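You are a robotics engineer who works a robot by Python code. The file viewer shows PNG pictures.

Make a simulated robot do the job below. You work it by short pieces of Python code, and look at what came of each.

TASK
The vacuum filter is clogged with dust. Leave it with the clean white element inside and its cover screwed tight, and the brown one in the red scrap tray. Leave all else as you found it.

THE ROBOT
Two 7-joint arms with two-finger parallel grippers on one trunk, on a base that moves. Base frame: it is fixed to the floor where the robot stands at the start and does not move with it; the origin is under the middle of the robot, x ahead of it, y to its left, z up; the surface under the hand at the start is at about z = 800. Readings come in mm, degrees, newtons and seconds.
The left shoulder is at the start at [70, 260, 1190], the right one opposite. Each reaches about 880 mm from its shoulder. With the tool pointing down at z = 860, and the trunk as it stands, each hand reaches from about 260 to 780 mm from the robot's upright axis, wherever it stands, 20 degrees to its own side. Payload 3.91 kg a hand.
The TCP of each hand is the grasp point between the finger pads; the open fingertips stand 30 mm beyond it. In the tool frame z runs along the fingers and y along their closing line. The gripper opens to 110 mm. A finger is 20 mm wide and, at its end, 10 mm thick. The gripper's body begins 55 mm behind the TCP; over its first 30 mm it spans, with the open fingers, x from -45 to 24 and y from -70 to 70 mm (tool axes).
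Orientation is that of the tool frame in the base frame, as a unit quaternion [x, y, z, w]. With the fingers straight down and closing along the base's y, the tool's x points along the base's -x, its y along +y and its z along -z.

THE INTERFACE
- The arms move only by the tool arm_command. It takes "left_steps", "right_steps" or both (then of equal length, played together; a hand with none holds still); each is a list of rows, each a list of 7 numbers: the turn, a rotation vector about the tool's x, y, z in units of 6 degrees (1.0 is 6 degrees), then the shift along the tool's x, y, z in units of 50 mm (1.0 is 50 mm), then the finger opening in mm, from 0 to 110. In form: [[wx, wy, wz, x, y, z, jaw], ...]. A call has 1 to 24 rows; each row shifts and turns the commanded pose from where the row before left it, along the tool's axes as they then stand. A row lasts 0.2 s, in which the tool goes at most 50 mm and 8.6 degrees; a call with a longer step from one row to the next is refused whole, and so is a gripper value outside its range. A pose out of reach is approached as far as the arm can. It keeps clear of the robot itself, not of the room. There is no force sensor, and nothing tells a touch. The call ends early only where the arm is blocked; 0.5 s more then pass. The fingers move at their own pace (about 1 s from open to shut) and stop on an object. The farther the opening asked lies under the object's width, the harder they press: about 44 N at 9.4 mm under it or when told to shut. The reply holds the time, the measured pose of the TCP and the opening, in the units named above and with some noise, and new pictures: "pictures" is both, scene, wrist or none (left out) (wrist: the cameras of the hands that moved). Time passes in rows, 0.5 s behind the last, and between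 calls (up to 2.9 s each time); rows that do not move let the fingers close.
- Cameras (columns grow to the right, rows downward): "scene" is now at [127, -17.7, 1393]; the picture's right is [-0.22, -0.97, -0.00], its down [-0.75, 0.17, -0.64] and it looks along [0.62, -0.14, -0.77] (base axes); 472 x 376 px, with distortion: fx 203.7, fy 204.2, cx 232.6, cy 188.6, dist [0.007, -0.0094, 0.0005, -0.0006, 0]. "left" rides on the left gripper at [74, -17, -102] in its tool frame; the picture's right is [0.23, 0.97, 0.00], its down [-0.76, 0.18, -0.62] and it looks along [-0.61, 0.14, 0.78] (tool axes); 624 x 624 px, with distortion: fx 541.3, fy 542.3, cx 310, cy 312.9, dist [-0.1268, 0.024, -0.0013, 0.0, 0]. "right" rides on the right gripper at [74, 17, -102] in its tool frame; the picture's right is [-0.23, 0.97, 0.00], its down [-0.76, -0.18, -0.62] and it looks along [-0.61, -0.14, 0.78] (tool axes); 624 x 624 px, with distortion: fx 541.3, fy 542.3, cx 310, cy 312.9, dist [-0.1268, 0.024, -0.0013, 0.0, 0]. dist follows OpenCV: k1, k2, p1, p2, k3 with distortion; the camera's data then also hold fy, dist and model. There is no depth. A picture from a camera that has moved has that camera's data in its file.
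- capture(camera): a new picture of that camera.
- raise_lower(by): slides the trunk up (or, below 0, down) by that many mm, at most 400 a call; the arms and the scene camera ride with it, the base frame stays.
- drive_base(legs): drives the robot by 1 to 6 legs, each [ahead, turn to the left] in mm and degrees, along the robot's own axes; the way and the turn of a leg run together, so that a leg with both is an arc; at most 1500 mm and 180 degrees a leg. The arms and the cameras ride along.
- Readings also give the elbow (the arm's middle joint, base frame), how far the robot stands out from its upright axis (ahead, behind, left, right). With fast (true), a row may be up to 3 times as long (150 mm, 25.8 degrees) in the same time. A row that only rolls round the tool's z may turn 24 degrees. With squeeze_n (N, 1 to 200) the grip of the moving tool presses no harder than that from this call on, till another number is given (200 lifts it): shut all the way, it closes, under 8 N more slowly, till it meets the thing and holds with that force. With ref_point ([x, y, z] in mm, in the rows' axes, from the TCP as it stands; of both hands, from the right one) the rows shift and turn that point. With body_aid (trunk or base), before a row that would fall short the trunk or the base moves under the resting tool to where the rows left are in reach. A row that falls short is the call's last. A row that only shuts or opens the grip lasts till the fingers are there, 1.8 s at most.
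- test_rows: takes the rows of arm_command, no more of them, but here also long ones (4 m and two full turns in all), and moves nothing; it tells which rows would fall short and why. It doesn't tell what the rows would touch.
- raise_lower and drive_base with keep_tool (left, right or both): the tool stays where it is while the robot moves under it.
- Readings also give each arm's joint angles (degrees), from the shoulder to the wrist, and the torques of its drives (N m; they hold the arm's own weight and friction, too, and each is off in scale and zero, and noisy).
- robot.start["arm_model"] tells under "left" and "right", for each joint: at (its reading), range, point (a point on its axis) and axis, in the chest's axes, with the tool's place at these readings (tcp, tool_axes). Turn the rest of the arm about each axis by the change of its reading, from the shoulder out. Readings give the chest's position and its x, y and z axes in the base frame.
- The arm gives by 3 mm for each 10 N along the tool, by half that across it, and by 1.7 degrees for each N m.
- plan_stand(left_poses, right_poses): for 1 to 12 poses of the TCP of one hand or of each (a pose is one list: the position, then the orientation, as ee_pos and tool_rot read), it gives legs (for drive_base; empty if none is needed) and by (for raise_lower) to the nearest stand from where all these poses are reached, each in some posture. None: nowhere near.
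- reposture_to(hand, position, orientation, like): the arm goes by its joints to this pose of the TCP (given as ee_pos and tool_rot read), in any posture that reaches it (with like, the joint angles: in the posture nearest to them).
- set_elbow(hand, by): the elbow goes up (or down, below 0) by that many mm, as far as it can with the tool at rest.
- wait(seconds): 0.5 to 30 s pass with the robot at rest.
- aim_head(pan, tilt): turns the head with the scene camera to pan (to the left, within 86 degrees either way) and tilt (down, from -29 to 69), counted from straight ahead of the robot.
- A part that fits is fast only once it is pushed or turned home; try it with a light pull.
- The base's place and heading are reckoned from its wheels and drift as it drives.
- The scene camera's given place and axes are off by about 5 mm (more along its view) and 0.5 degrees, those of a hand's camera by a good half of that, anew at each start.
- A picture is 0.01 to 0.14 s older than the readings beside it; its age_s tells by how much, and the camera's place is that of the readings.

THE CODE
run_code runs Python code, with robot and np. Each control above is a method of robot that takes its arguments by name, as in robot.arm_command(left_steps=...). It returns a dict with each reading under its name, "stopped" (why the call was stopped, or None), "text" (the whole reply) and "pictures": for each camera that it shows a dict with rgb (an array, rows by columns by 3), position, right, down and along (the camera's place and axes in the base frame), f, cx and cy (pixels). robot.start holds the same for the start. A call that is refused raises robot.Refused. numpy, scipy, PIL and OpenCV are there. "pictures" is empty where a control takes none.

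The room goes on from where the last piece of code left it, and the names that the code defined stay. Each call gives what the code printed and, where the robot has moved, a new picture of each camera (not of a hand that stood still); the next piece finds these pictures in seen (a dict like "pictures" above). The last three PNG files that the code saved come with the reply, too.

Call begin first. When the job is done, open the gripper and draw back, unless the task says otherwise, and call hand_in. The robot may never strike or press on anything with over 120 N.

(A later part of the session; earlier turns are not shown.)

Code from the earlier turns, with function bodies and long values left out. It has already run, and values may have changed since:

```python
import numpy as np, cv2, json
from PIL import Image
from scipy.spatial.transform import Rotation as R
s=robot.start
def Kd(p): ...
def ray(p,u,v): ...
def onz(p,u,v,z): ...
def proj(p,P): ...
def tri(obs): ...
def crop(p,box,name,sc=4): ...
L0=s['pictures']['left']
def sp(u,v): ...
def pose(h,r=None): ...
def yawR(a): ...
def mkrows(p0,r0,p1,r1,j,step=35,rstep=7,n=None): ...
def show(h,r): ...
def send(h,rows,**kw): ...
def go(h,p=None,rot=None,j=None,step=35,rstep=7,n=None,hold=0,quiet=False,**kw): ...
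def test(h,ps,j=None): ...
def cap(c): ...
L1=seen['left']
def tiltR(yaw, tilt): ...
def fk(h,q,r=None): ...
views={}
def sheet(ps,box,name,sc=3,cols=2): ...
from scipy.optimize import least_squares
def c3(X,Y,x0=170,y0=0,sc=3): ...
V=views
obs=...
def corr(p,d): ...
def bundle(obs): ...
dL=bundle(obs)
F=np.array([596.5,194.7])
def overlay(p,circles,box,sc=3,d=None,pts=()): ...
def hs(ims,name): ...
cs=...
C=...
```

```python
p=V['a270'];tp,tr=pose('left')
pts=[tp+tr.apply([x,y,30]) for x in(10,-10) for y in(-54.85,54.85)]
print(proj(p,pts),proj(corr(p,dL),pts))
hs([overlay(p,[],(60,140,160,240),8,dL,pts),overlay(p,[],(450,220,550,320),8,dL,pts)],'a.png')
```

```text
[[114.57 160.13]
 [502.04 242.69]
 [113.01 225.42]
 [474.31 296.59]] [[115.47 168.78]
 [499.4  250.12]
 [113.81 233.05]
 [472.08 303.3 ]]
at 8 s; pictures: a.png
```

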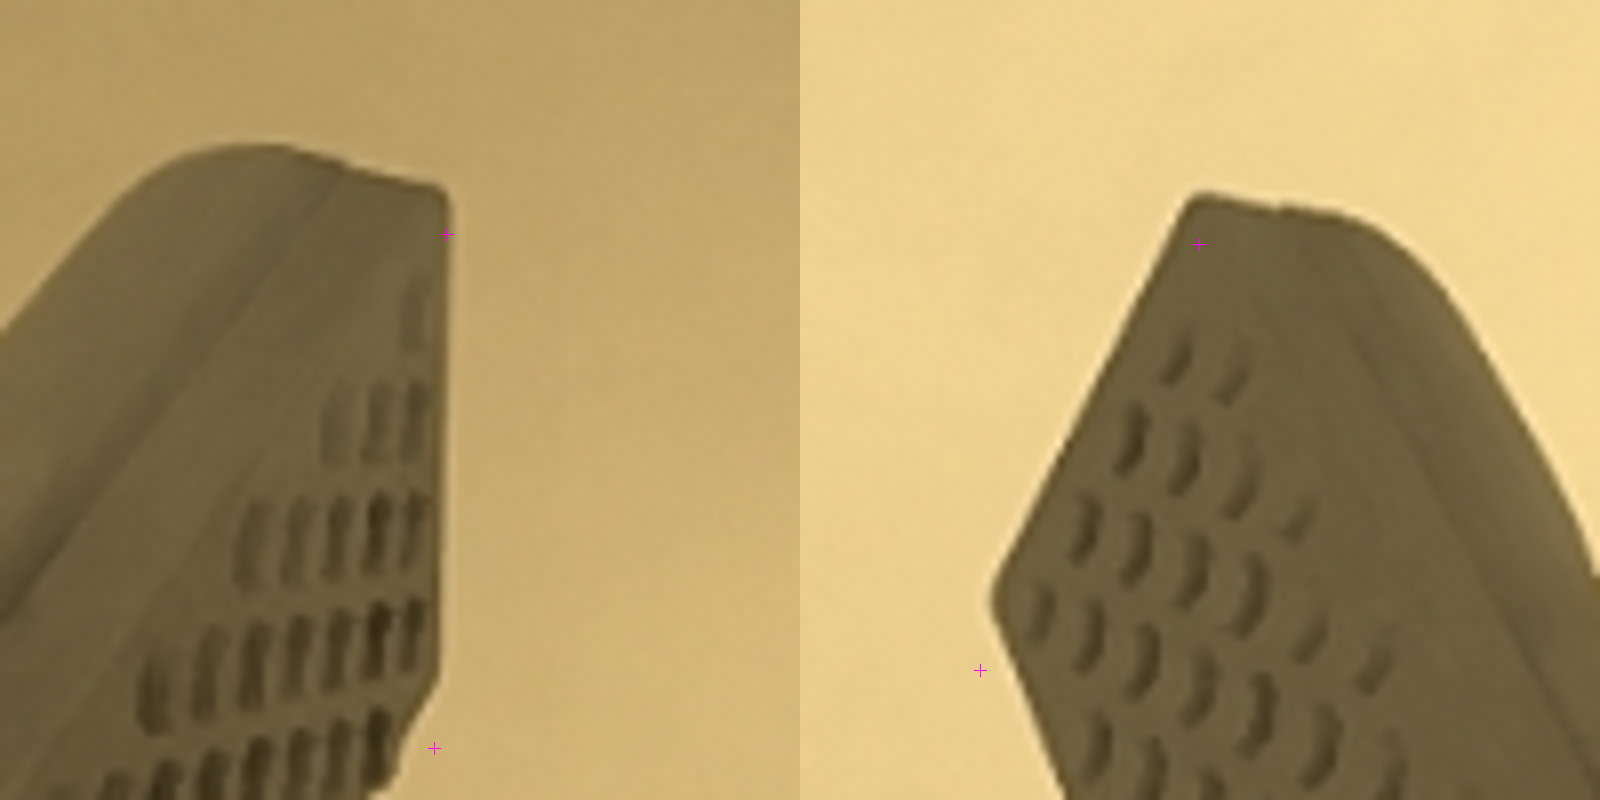

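```python
def bundle(obs,fixed=(),pr=True):
    ks=list(obs);x0=np.concatenate([np.zeros(6)]+[tri(obs[k])[0] for k in ks])
    def f(x):
        r=[x[:3]/0.3,x[3:6]/3]
        for i,k in enumerate(ks):
            for p,u,v in obs[k]: r.append((proj(corr(p,x[:6]),x[6+3*i:9+3*i])[0]-[u,v])/1.2)
        for p,P,u,v in fixed: r.append((proj(corr(p,x[:6]),P)[0]-[u,v])/1.5)
        return np.concatenate(r)
    o=least_squares(f,x0);print('d',o.x[:6],'res',o.fun[6:])
    cov=np.linalg.inv(o.jac.T@o.jac);sd=np.sqrt(np.diag(cov));print('sd',sd)
    out={}
    for i,k in enumerate(ks): out[k]=o.x[6+3*i:9+3*i];print(k,out[k])
    return o.x[:6],out
def nomcam(h):
    p=dict(s['pictures'][h]);sg=-1 if h=='left' else 1
    tp,tr=pose(h,s)
    p['position']=tr.inv().apply(p['position']-tp)
    for k in('right','down','along'):p[k]=tr.inv().apply(p[k])
    return p
NL=nomcam('left');NR=nomcam('right');print(NL['position'],NR['position'])
for k in V:
    pass
tp,tr=pose('left');print(tr.inv().apply(V['a270']['position']-tp))
fixL=[(NL,[9.7,-54.85,29.7],115.5,162.8),(NL,[-9.7,-54.85,29.7],114.4,224.5),(NL,[9.7,54.85,29.7],498.8,243.5),(NL,[-9.7,54.85,29.7],473.3,294.5)]
obs.update(cs)
dL,PT=bundle(obs,fixL)
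```

```text
[  72.31  -16.69 -103.09] [  73.2    17.11 -103.57]
[  75.25  -17.57 -102.87]
d [ 0.16 -0.09 -0.    0.58 -1.67 -2.69] res [-0.37  0.73  0.57  0.81 -1.44 -0.51  0.8   0.43 -0.64 -1.09 -0.34 -0.57
  0.09  0.26  1.13  0.39  0.68  0.68 -0.17 -1.09  0.96  0.89 -1.12  0.
  0.73  0.18 -1.   -0.37 -0.48  0.81  0.3  -0.86  1.19 -0.06  0.65 -0.56
  0.6   0.55 -0.3   0.26 -0.28 -0.26 -0.21 -0.06 -0.66  0.69 -1.04 -0.73
 -0.42 -1.01 -0.59 -0.14  0.96 -0.53  0.28  0.33]
sd [0.18 0.14 0.12 0.51 0.55 0.53 0.19 0.19 0.6  0.33 0.3  1.34 0.3  0.3
 1.33 0.33 0.31 1.17 0.36 0.37 1.51 0.36 0.37 1.55 0.3  0.32 1.17]
hole [596.37 194.73 876.06]
b1 [553.34 203.61 803.32]
b2 [639.96 185.93 801.96]
k1 [563.8  170.21 823.91]
k2 [575.57 230.23 823.56]
k3 [629.22 218.68 820.72]
k4 [617.48 159.23 824.03]
at 8 s; pictures: none, as the robot has not moved
```

```python
CAMT={'left':np.array([74,-17,-102.]),'right':np.array([74,17,-102.])}
def camM(p):
    M=np.stack([p['right'],p['down'],p['along']],1);U,_,Vt=np.linalg.svd(M);return U@Vt
MT={'left':camM(NL),'right':camM(NR)}
def tcp_from_cam(h,p):
    Rt=camM(p)@MT[h].T
    return p['position']-Rt@CAMT[h],R.from_matrix(Rt)
for k,p in [('L0',L0),('L1',L1)]+list(V.items()):
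    a,b=tcp_from_cam('left',p);print(k,a,b.apply([0,0,1])*57.3)
for i in range(4):
    r=robot.capture(camera='left');print(r.get('left_ee_pos'),tcp_from_cam('left',r['pictures']['left'])[0])
print(r['text'])
for i in range(3):
    r=robot.wait(seconds=0.5);print(r['left_ee_pos'],r['left_tool_rot'],r['chest position'],r['left_joint angles'])
```

```text
L0 [ 630.3    66.5  1010.29] [ -0.11   0.11 -57.3 ]
L1 [ 521.73  179.83 1001.42] [  0.06   0.11 -57.3 ]
a0 [601.97 196.28 936.44] [ -0.07   0.08 -57.3 ]
a90 [601.19 195.65 937.61] [ -0.08   0.05 -57.3 ]
a180 [601.46 194.84 937.07] [  0.06  -0.14 -57.3 ]
a270 [601.89 195.87 935.96] [  0.02  -0.11 -57.3 ]
None [601.89 195.87 935.96]
None [601.89 195.87 935.96]
None [601.89 195.87 935.96]
None [601.89 195.87 935.96]
taken
[601.5, 197.2, 935.0] [-0.706, 0.708, 0.0, 0.0] [-0.1, -0.0, 1189.5] [108.3, 16.3, -126.3, 82.1, -61.4, 21.5, -114.5]
[601.5, 197.2, 934.9] [-0.706, 0.708, 0.0, 0.0] [-0.1, -0.0, 1189.5] [108.3, 16.3, -126.3, 82.1, -61.4, 21.5, -114.5]
[601.5, 197.1, 935.0] [-0.706, 0.708, 0.0, 0.0] [-0.1, -0.0, 1189.5] [108.3, 16.3, -126.3, 82.1, -61.4, 21.5, -114.5]
at 10 s; pictures: scene
```

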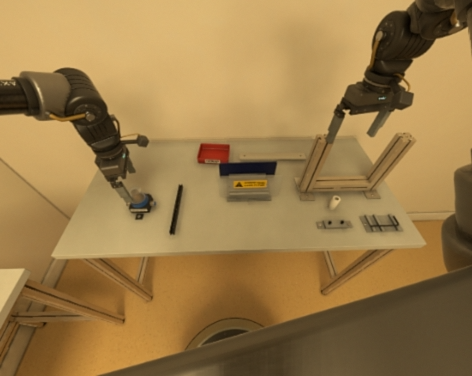

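```python
F=np.array([596.4,194.7])
go('left',[595,195,935],yawR(-315),j=80,rstep=7)
r=go('left',[595,195,885],None,step=20,hold=1)
p=cap('left');print(tcp_from_cam('left',p)[0])
V['b1']=p
```

```text
left t 11.9 pos [594.6 196.2 936.4] err [-0.4  1.2  1.4] rot err [ 0.04 -0.11 -0.08] jaw 79.8 stop None
   q [110.3, 15.7, -129.6, 84.4, -57.9, 22.6, -156.8] tau [26.2, -0.89, 5.38, -2.71, 0.26, -0.06, -0.22]
left t 13.1 pos [596.3 195.1 884.3] err [ 1.3  0.1 -0.7] rot err [ 0.   -0.   -0.08] jaw 79.8 stop None
   q [104.8, 15.0, -130.7, 82.2, -55.0, 18.9, -157.1] tau [26.68, -0.99, 5.33, -2.54, 0.15, 0.11, -0.24]
[596.74 194.72 886.86]
at 13 s; pictures: scene, left
```

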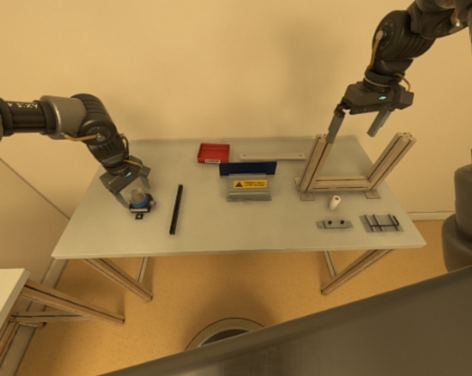

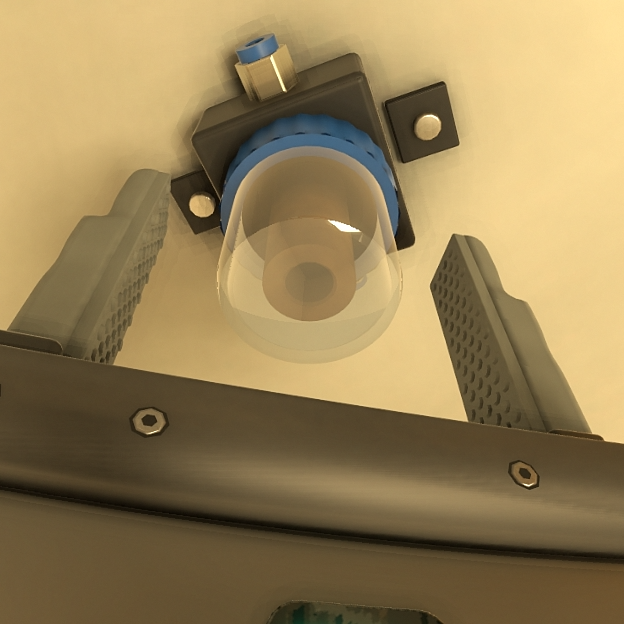

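```python
r=go('left',[595,195,861],None,j=68,step=12,hold=2)
p=cap('left');print(tcp_from_cam('left',p)[0])
V['b2']=p
C=[((*F,876),12,(255,0,0)),((*F,876),6,(255,0,0)),((*F,842.5),26.5,(0,255,0)),((*F,826.5),27,(255,255,0)),((*F,842.5),23,(0,255,255)),((*F,884),22,(255,0,255))]
hs([overlay(p,C,(140,100,480,440),3,dL)],'a.png')
```

```text
left t 14.1 pos [595.2 196.5 862.2] err [0.2 1.5 1.2] rot err [ 0.   -0.   -0.08] jaw 67.9 stop None
   q [102.2, 14.6, -131.3, 80.9, -53.7, 17.4, -157.5] tau [25.64, -1.4, 5.11, -2.52, 0.23, 0.09, -0.26]
[595.91 194.05 862.03]
at 14 s; pictures: scene, left, a.png
```

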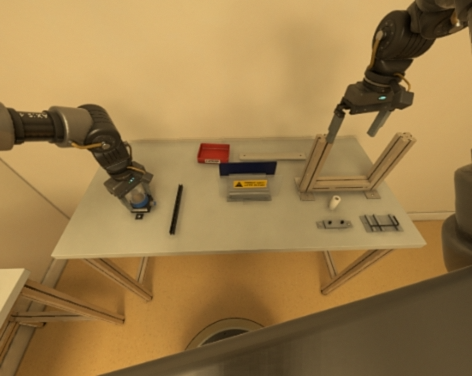

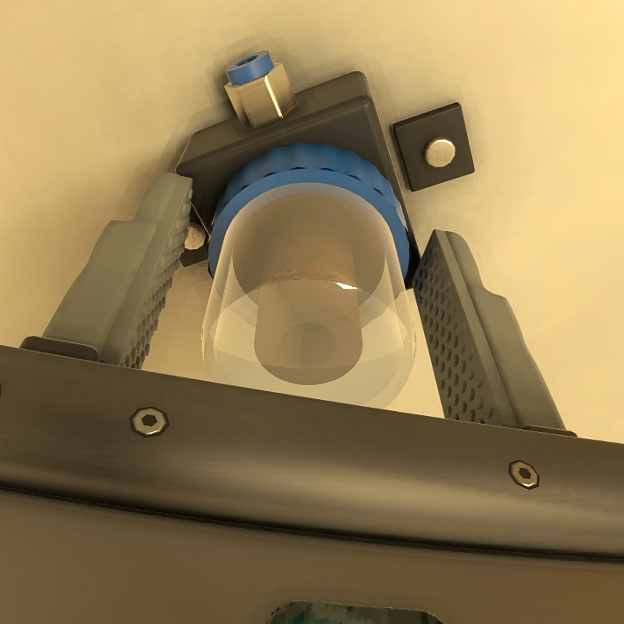

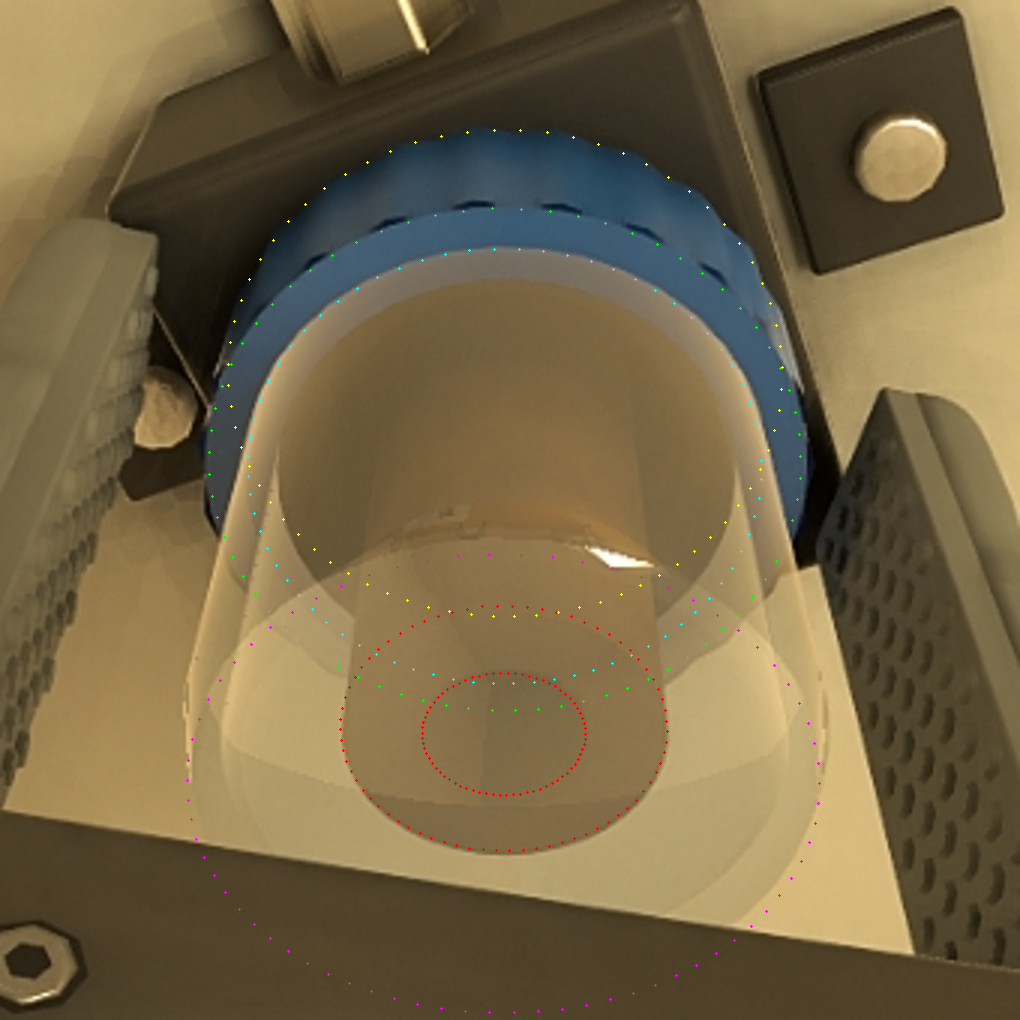

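```python
r=go('left',[595.3,195.3,859],None,hold=1)
r=go('left',None,None,j=0,hold=2)
V['g0']=cap('left');print(tcp_from_cam('left',V['g0'])[0])
for a in(-305,-295,-275):
    r=go('left',None,yawR(a),rstep=5,hold=1)
V['g1']=cap('left')
sheet([V['g0'],V['g1']],(140,40,480,400),'a.png',2)
```

```text
left t 14.6 pos [596.2 195.3 861. ] err [0.9 0.  2. ] rot err [0.11 0.04 0.03] jaw 67.9 stop None
   q [102.0, 14.5, -131.4, 80.7, -53.6, 17.3, -157.5] tau [25.51, -2.26, 5.17, -2.12, 0.25, 0.0, -0.16]
left t 15.8 pos [596.  195.1 861.3] err [ 0.7 -0.2  2.3] rot err [0.21 0.09 0.03] jaw 53.3 stop None
   q [102.0, 14.4, -131.4, 80.6, -53.8, 17.3, -157.5] tau [24.79, -1.32, 5.38, -1.53, 0.34, -0.14, -0.12]
[597.14 195.78 861.05]
left t 16.6 pos [596.1 195.1 861.3] err [ 0.8 -0.2  2.3] rot err [ 0.2   0.11 -0.64] jaw 53.3 stop None
   q [101.2, 14.9, -129.5, 80.2, -55.6, 16.6, -149.0] tau [24.56, -1.52, 5.49, -2.22, 0.05, -0.16, 0.05]
left t 17.4 pos [596.2 195.  861.4] err [ 0.9 -0.3  2.4] rot err [ 0.19  0.12 -0.32] jaw 53.3 stop None
   q [100.3, 15.6, -127.4, 79.8, -57.5, 15.6, -139.8] tau [24.44, -1.2, 4.53, -2.02, 0.03, -0.09, -0.04]
left t 18.7 pos [596.4 195.  861.5] err [ 1.1 -0.3  2.5] rot err [ 0.09  0.24 -0.11] jaw 53.3 stop None
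   q [98.6, 16.6, -123.4, 79.0, -61.1, 13.9, -121.6] tau [24.27, -1.28, 4.46, -1.76, -0.48, -0.24, -0.12]
at 19 s; pictures: scene, left, a.png
```

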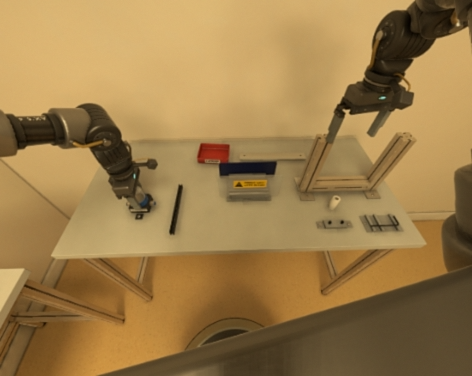

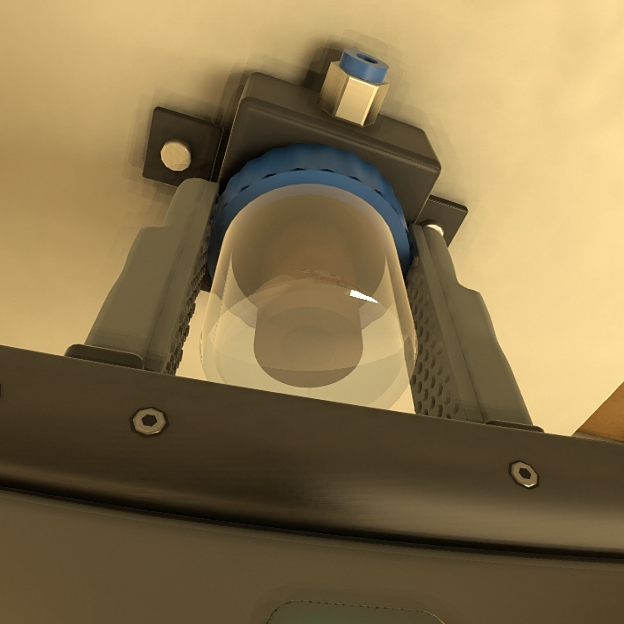

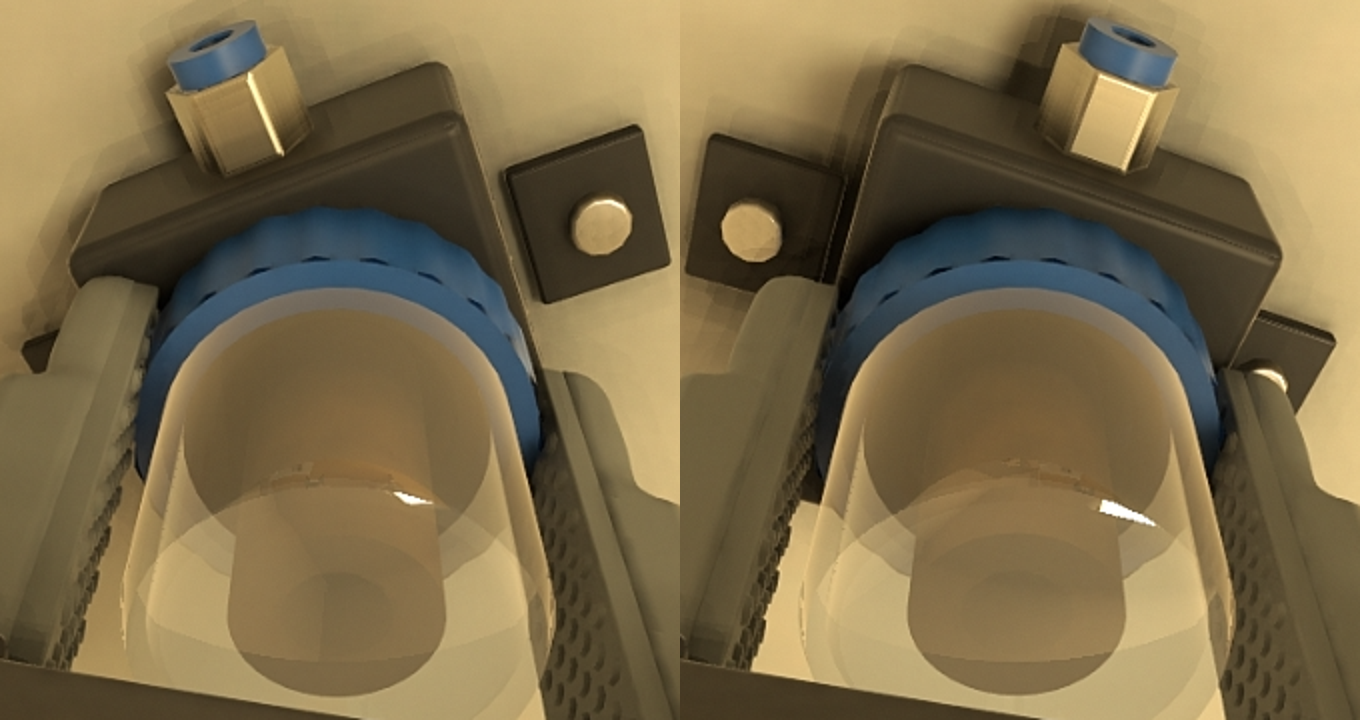

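```python
log=[]
for a in range(-230,-4,45):
    z=862.5+(a+315)/360*3
    r=go('left',[595.6,195.2,z],yawR(a),rstep=8,hold=1)
    V['u%d'%a]=cap('left');print('   camtcp',tcp_from_cam('left',V['u%d'%a])[0])
sheet([V['u%d'%a] for a in range(-230,-4,45)],(170,100,450,400),'a.png',2,3)
```

```text
left t 20.2 pos [596.3 195.8 861. ] err [ 0.7   0.6  -2.21] rot err [-0.16  0.2  -0.05] jaw 53.3 stop None
   q [94.8, 18.5, -114.6, 77.2, -68.3, 9.6, -80.6] tau [28.81, 0.5, 6.25, -2.05, -0.72, -0.28, -0.17]
   camtcp [597.13 195.29 860.75]
left t 21.9 pos [596.5 196.3 861.2] err [ 0.9   1.1  -2.38] rot err [-0.23  0.01 -0.04] jaw 53.3 stop None
   q [93.7, 19.2, -111.2, 77.0, -71.0, 7.9, -36.6] tau [30.04, -0.66, 8.45, -1.22, -0.19, 0.06, -0.21]
   camtcp [598.28 195.84 861.4 ]
left t 23.6 pos [596.7 196.3 860.9] err [ 1.1   1.1  -3.06] rot err [-0.22 -0.08  0.13] jaw 53.3 stop None
   q [94.4, 19.0, -112.8, 77.4, -69.8, 8.6, 9.3] tau [31.4, -1.4, 7.77, -2.5, 0.02, -0.59, -0.09]
   camtcp [596.85 195.67 862.69]
left t 25.3 pos [596.2 196.5 861.1] err [ 0.6   1.3  -3.23] rot err [-0.09 -0.24  0.06] jaw 53.3 stop None
   q [93.8, 19.2, -111.3, 77.4, -71.0, 7.7, 53.8] tau [32.78, -2.0, 9.02, -2.5, 0.58, -0.32, -0.14]
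   camtcp [596.11 196.1  864.43]
left t 26.9 pos [595.6 196.6 860.7] err [ 0.    1.4  -4.01] rot err [ 0.1  -0.05 -0.16] jaw 53.3 stop None
   q [93.2, 19.1, -111.2, 76.9, -71.0, 7.3, 98.3] tau [33.63, -0.8, 9.63, -2.91, 0.95, -0.96, -0.05]
   camtcp [595.56 194.77 862.8 ]
left t 28.5 pos [595.4 196.2 860.9] err [-0.2   1.   -4.18] rot err [ 0.23  0.1  -0.16] jaw 53.3 stop None
   q [93.8, 18.9, -111.7, 77.1, -70.9, 7.9, 143.7] tau [35.32, -1.53, 10.14, -3.05, 0.69, -1.02, -0.22]
   camtcp [596.25 195.59 863.26]
at 28 s; pictures: scene, left, a.png
```

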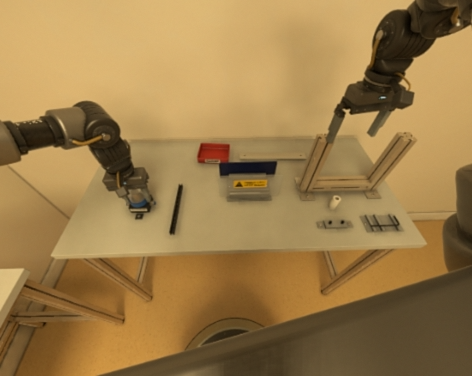

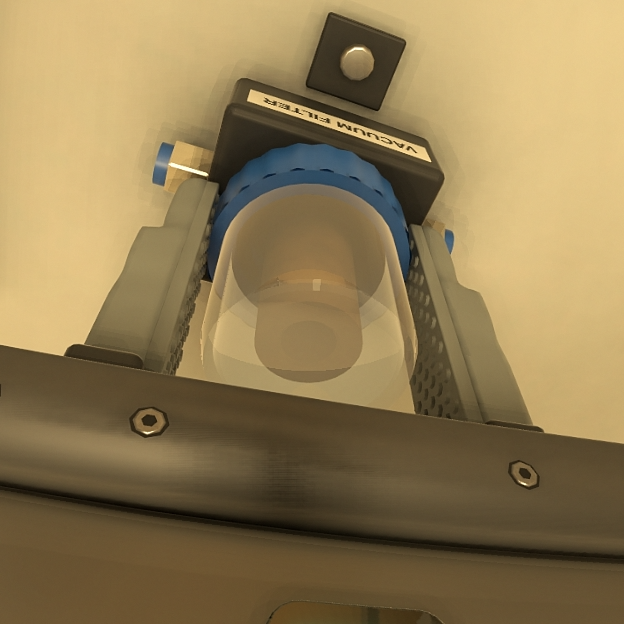

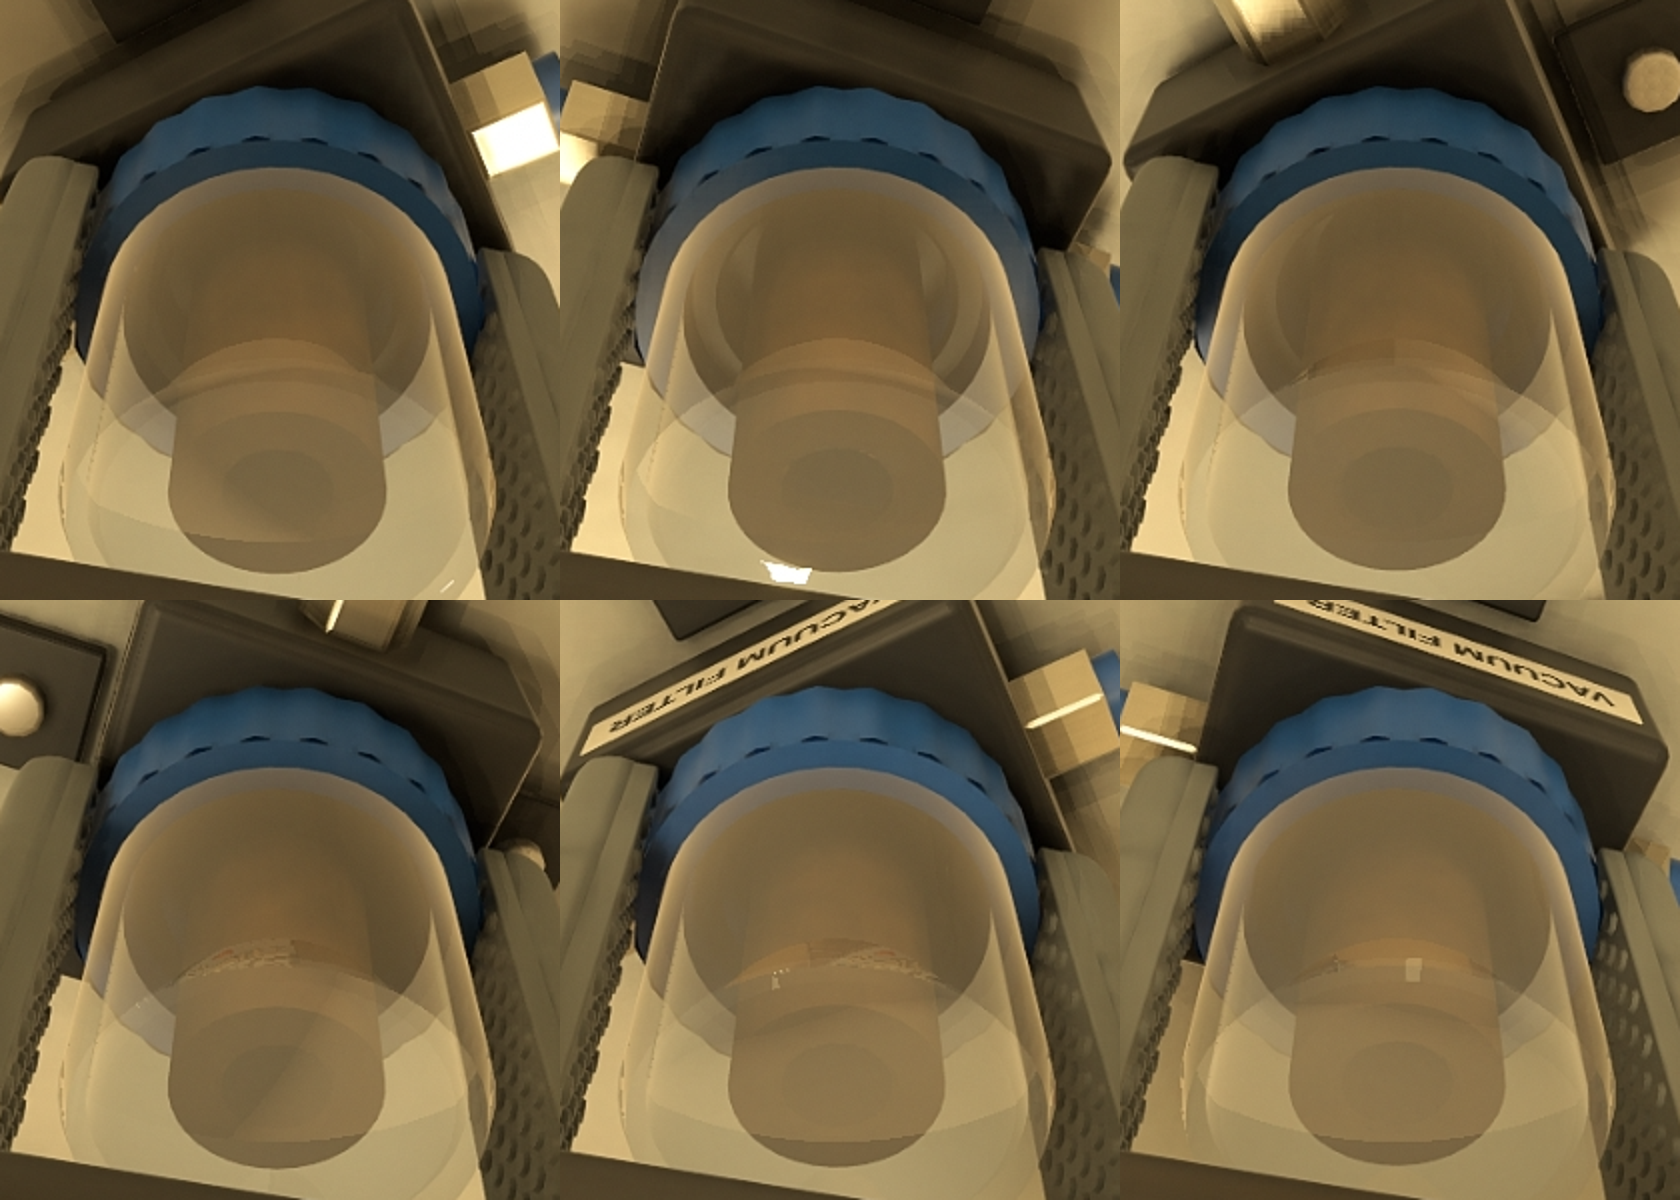

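```python
r=go('left',[595.6,195.5,861.5],yawR(15),rstep=8,hold=1)
V['u15']=cap('left')
r=go('left',None,None,j=72,hold=2)
V['rel1']=cap('left')
r=go('left',None,yawR(-315),rstep=20,n=None) if False else None
for a in(-95,-205,-315): r=go('left',None,yawR(a),rstep=20,quiet=a!=-315)
r=go('left',[595.6,195.3,861],None,hold=2)
V['rel2']=cap('left');print('   camtcp',tcp_from_cam('left',V['rel2'])[0])
sheet([V['u15'],V['rel1'],V['rel2']],(170,100,450,400),'a.png',2,3)
```

```text
left t 29.4 pos [595.3 195.6 862. ] err [-0.3  0.1  0.5] rot err [ 0.11  0.01 -0.07] jaw 53.3 stop None
   q [91.8, 19.3, -107.6, 75.7, -74.1, 5.8, 161.9] tau [30.88, -0.68, 7.8, -3.23, 0.66, -1.25, -0.13]
left t 30.3 pos [597.4 196.2 862.6] err [1.8 0.7 1.1] rot err [0.11 0.01 0.06] jaw 72.5 stop None
   q [91.9, 19.3, -107.6, 75.5, -74.1, 5.9, 161.8] tau [25.84, -1.55, 6.41, -0.27, 0.15, -0.04, -0.2]
left t 35.2 pos [596.8 196.3 861.7] err [1.2 0.8 0.2] rot err [-0.11 -0.04 -0.23] jaw 72.5 stop None
   q [102.0, 15.1, -130.0, 80.7, -55.0, 17.0, -158.2] tau [26.38, -0.66, 5.37, -2.31, 0.19, -0.01, -0.12]
left t 35.9 pos [596.9 196.8 861.6] err [1.3 1.5 0.6] rot err [-0.11 -0.04  0.18] jaw 72.5 stop None
   q [101.9, 15.1, -130.0, 80.6, -55.0, 17.0, -158.0] tau [26.25, -1.37, 5.89, -2.31, 0.09, -0.03, -0.19]
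   camtcp [596.64 196.15 863.59]
at 36 s; pictures: scene, left, a.png
```

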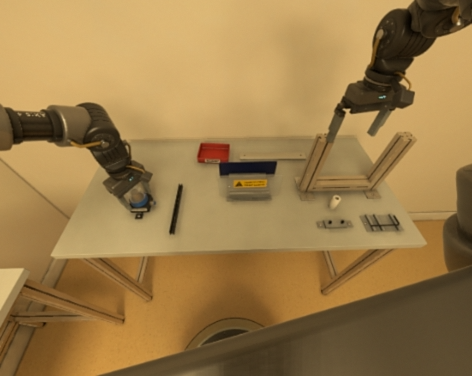

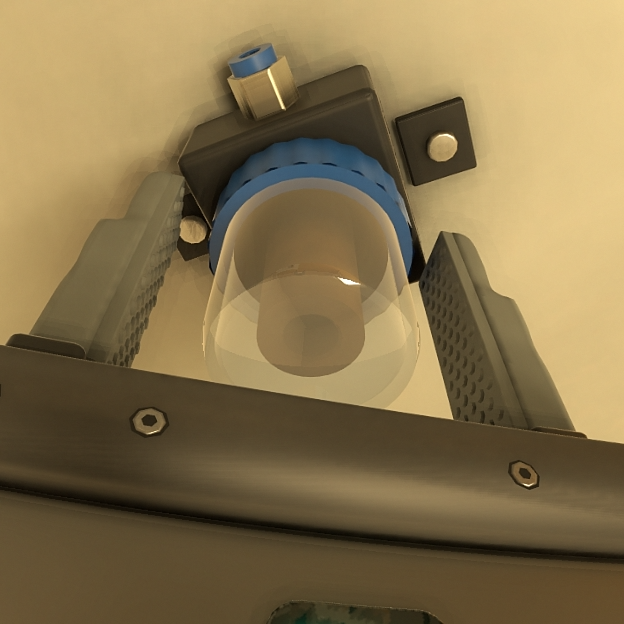

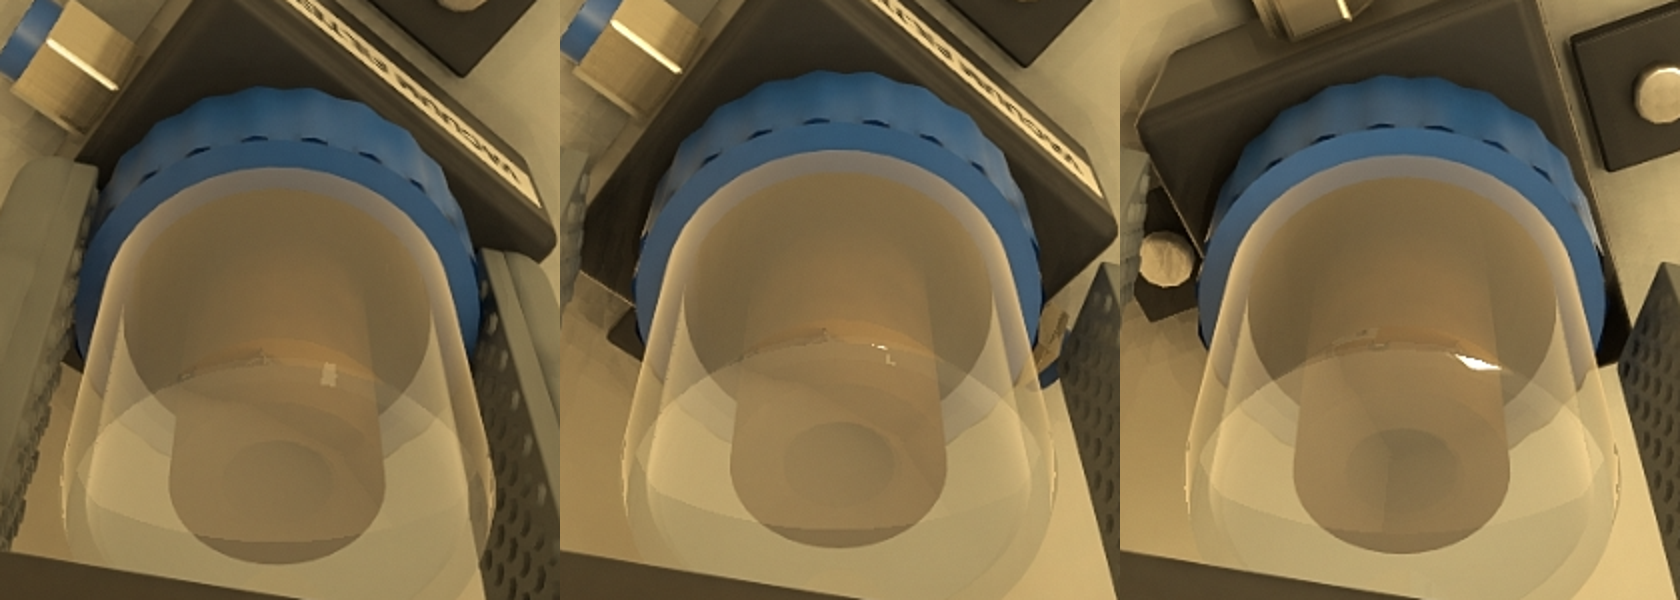

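```python
r=go('left',[595.2,194.3,860],None,hold=2)
r=go('left',None,None,j=0,hold=2)
V['h0']=cap('left');print('   camtcp',tcp_from_cam('left',V['h0'])[0])
ks=['h0']
for a in range(-285,-134,30):
    z=864+(a+315)/360*2
    r=go('left',[595.6,195.0,z],yawR(a),rstep=8,hold=1)
    V['w%d'%a]=cap('left');ks.append('w%d'%a);print('   camtcp',tcp_from_cam('left',V['w%d'%a])[0])
    if r['left_ee_pos'][2]>z-0.5: break
sheet([V[k] for k in ks[:1]+ks[-5:]],(170,100,450,400),'a.png',2,3)
```

```text
left t 36.6 pos [596.1 196.4 861.1] err [0.9 2.1 1.1] rot err [-0.11 -0.04  0.18] jaw 72.5 stop None
   q [101.8, 15.1, -129.9, 80.9, -55.0, 16.7, -157.8] tau [26.39, -1.83, 5.52, -2.4, 0.12, 0.02, -0.15]
left t 37.8 pos [596.2 196.5 861. ] err [1.  2.2 1. ] rot err [-0.11 -0.04  0.18] jaw 53.2 stop None
   q [101.8, 15.1, -129.9, 80.7, -55.0, 16.8, -157.9] tau [25.9, -1.86, 5.37, -2.44, 0.29, 0.0, -0.16]
   camtcp [594.7  196.22 861.83]
left t 39.0 pos [596.3 196.5 861.1] err [ 0.7   1.5  -3.07] rot err [0.09 0.07 0.21] jaw 53.2 stop None
   q [99.4, 16.7, -124.0, 79.8, -60.5, 14.1, -130.7] tau [31.82, -0.45, 7.99, -4.06, -0.05, -0.54, -0.13]
   camtcp [595.96 195.11 861.77]
left t 40.2 pos [596.5 196.5 861.3] err [ 0.9   1.5  -3.03] rot err [0.07 0.09 0.27] jaw 53.2 stop None
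   q [96.8, 17.9, -118.1, 78.5, -65.5, 11.3, -103.2] tau [32.24, -0.15, 8.41, -3.85, -0.01, -0.53, -0.05]
   camtcp [597.05 195.52 863.79]
left t 41.4 pos [596.2 195.8 861.7] err [ 0.6  0.8 -2.8] rot err [0.   0.   0.33] jaw 53.2 stop None
   q [94.2, 18.9, -112.5, 77.3, -70.1, 8.4, -75.6] tau [32.23, -0.37, 8.49, -2.88, 0.01, -0.62, -0.07]
   camtcp [595.79 195.08 862.33]
left t 42.6 pos [596.2 196.  861.8] err [ 0.6   1.   -2.87] rot err [0.   0.   0.41] jaw 53.2 stop None
   q [93.5, 18.9, -111.7, 76.8, -70.6, 7.8, -46.1] tau [32.31, -0.88, 9.18, -2.85, 0.23, -0.52, -0.16]
   camtcp [596.74 196.09 862.57]
left t 43.9 pos [596.3 196.1 862. ] err [ 0.7   1.1  -2.83] rot err [0.11 0.01 0.06] jaw 53.2 stop None
   q [94.7, 18.5, -114.2, 77.2, -68.7, 9.2, -15.5] tau [31.63, -0.32, 8.38, -2.59, 0.33, -0.55, -0.14]
   camtcp [595.58 196.63 863.03]
left t 45.1 pos [596.2 196.3 862.2] err [ 0.6  1.3 -2.8] rot err [ 0.    0.   -0.08] jaw 53.2 stop None
   q [94.1, 18.9, -112.2, 77.1, -70.5, 8.4, 13.8] tau [31.41, -1.31, 8.73, -2.62, 0.2, -0.7, -0.19]
   camtcp [596.3  194.66 863.79]
at 45 s; pictures: scene, left, a.png
```

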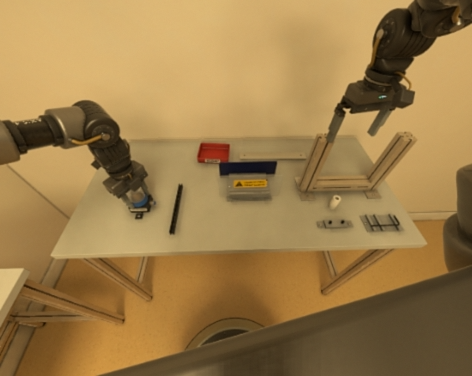

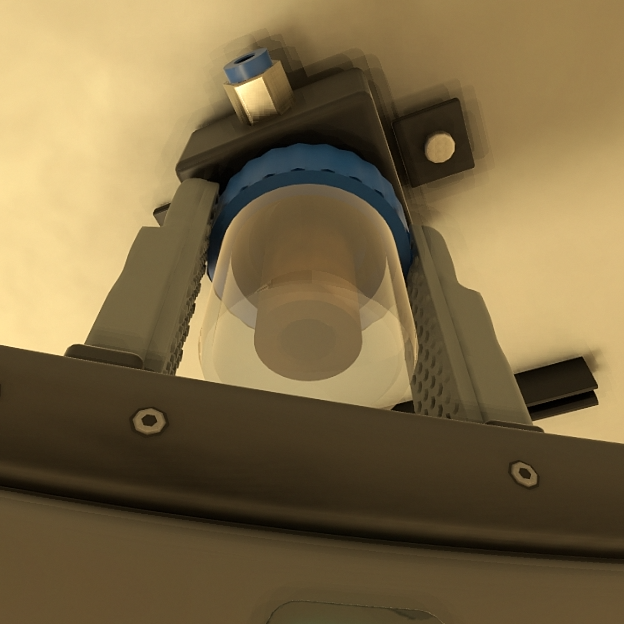

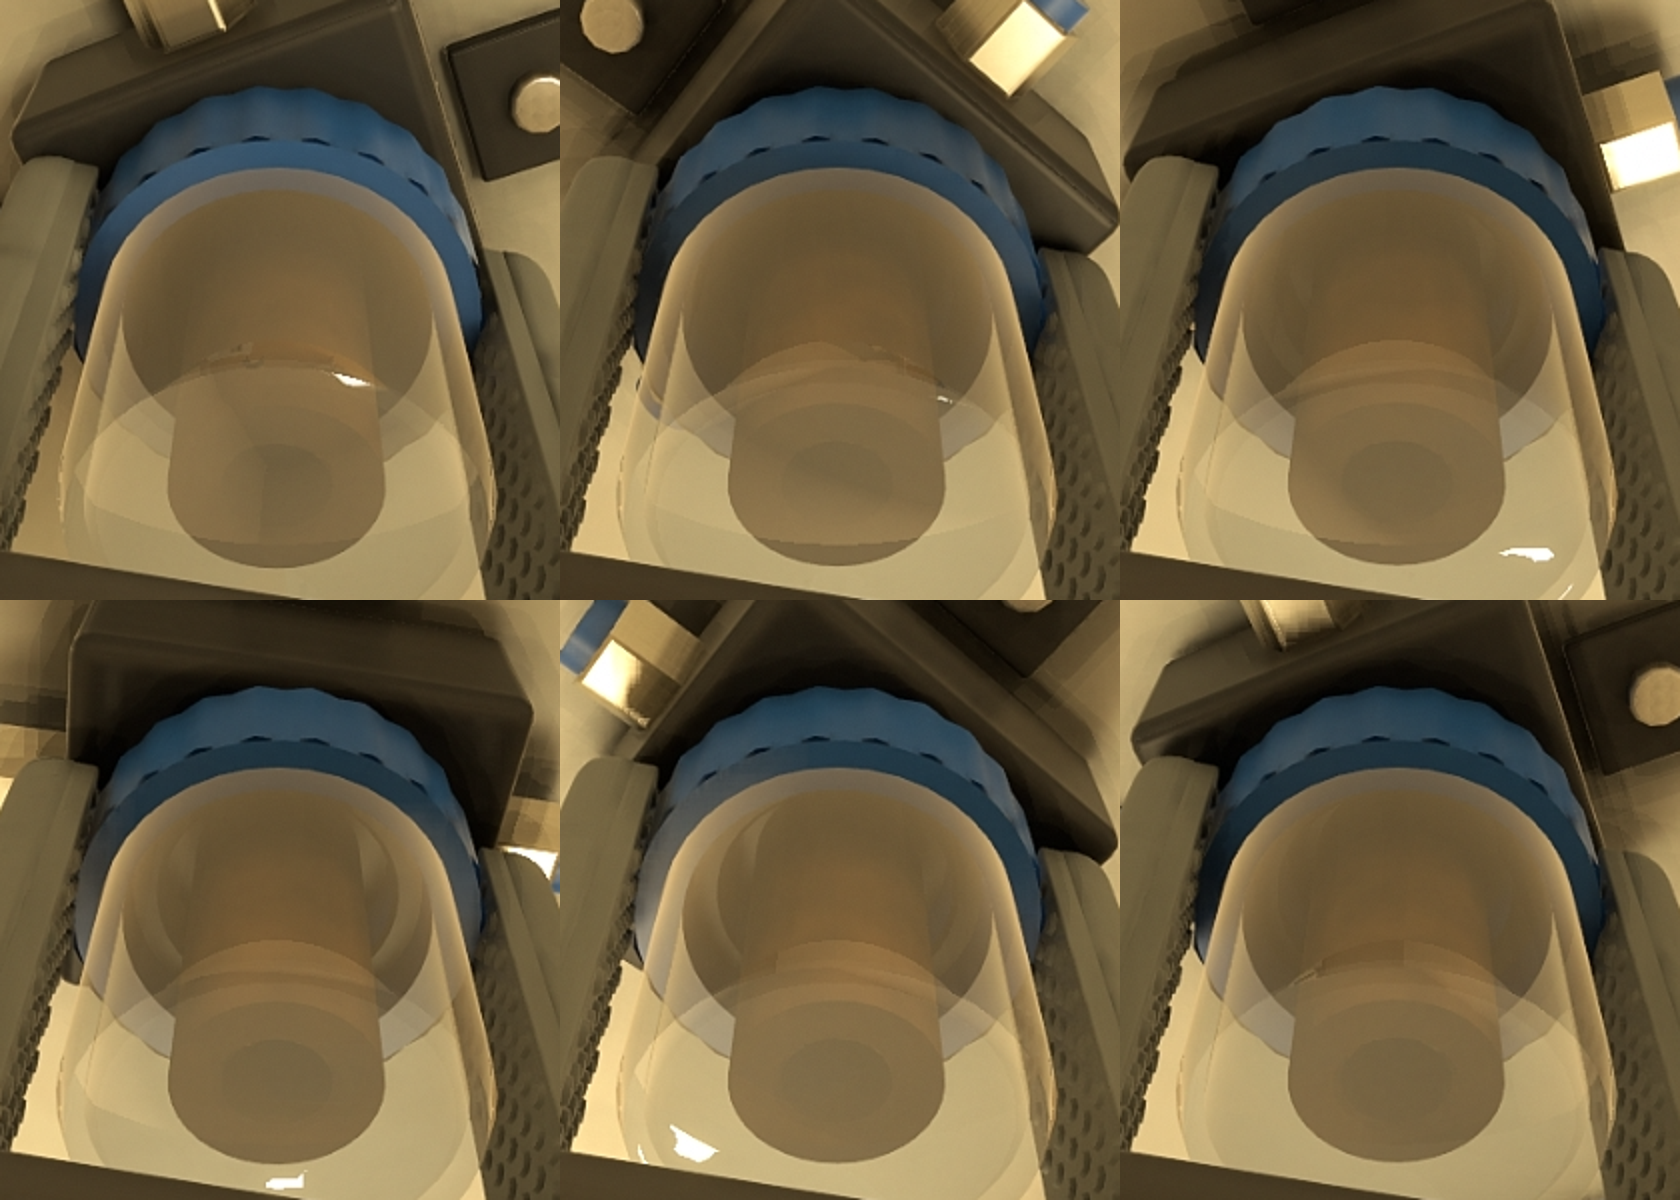

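```python
ks=[]
for a in range(-105,16,30):
    z=864+(a+315)/360*2
    r=go('left',[595.6,195.0,z],yawR(a),rstep=8,hold=1)
    V['w%d'%a]=cap('left');ks.append('w%d'%a);print(a,'   camtcp',tcp_from_cam('left',V['w%d'%a])[0])
    if r['left_ee_pos'][2]>z-1.0: break
sheet([V[k] for k in ks],(170,100,450,400),'a.png',2,3)
```

```text
left t 46.2 pos [596.7 196.6 862.4] err [ 1.1   1.6  -2.77] rot err [0.09 0.07 0.21] jaw 53.2 stop None
   q [93.3, 19.0, -111.2, 76.6, -71.1, 7.6, 43.5] tau [30.95, -1.08, 8.35, -2.14, 0.29, -0.55, -0.16]
-105    camtcp [595.87 195.56 864.16]
left t 47.4 pos [596.6 196.6 862.6] err [ 1.    1.6  -2.73] rot err [-0.02  0.16  0.37] jaw 53.2 stop None
   q [94.6, 18.9, -112.9, 77.5, -70.0, 8.8, 74.6] tau [31.51, -1.24, 8.08, -2.49, 0.09, -0.72, -0.11]
-75    camtcp [596.89 196.32 863.09]
left t 48.6 pos [596.4 196.5 862.8] err [ 0.8  1.5 -2.7] rot err [-0.21  0.09 -0.03] jaw 53.2 stop None
   q [94.2, 19.3, -110.9, 77.4, -71.7, 8.0, 103.7] tau [31.57, -0.55, 8.93, -2.64, 0.26, -0.63, -0.17]
-45    camtcp [596.27 194.5  862.83]
left t 49.7 pos [596.5 195.6 863.8] err [ 0.9   0.6  -1.87] rot err [-0.1   0.13  0.3 ] jaw 53.2 stop None
   q [95.0, 19.0, -112.6, 77.8, -70.4, 8.9, 134.6] tau [32.07, -0.81, 8.36, -2.74, 0.23, -0.57, -0.05]
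-15    camtcp [597.43 194.27 863.25]
left t 50.9 pos [596.5 195.4 863.9] err [ 0.9   0.4  -1.93] rot err [-0.01  0.11  0.29] jaw 53.2 stop None
   q [93.1, 19.6, -108.2, 76.8, -73.9, 6.7, 162.9] tau [31.87, -1.27, 9.09, -2.93, 0.56, -1.07, -0.1]
15    camtcp [596.78 195.54 863.36]
at 51 s; pictures: scene, left, a.png
```

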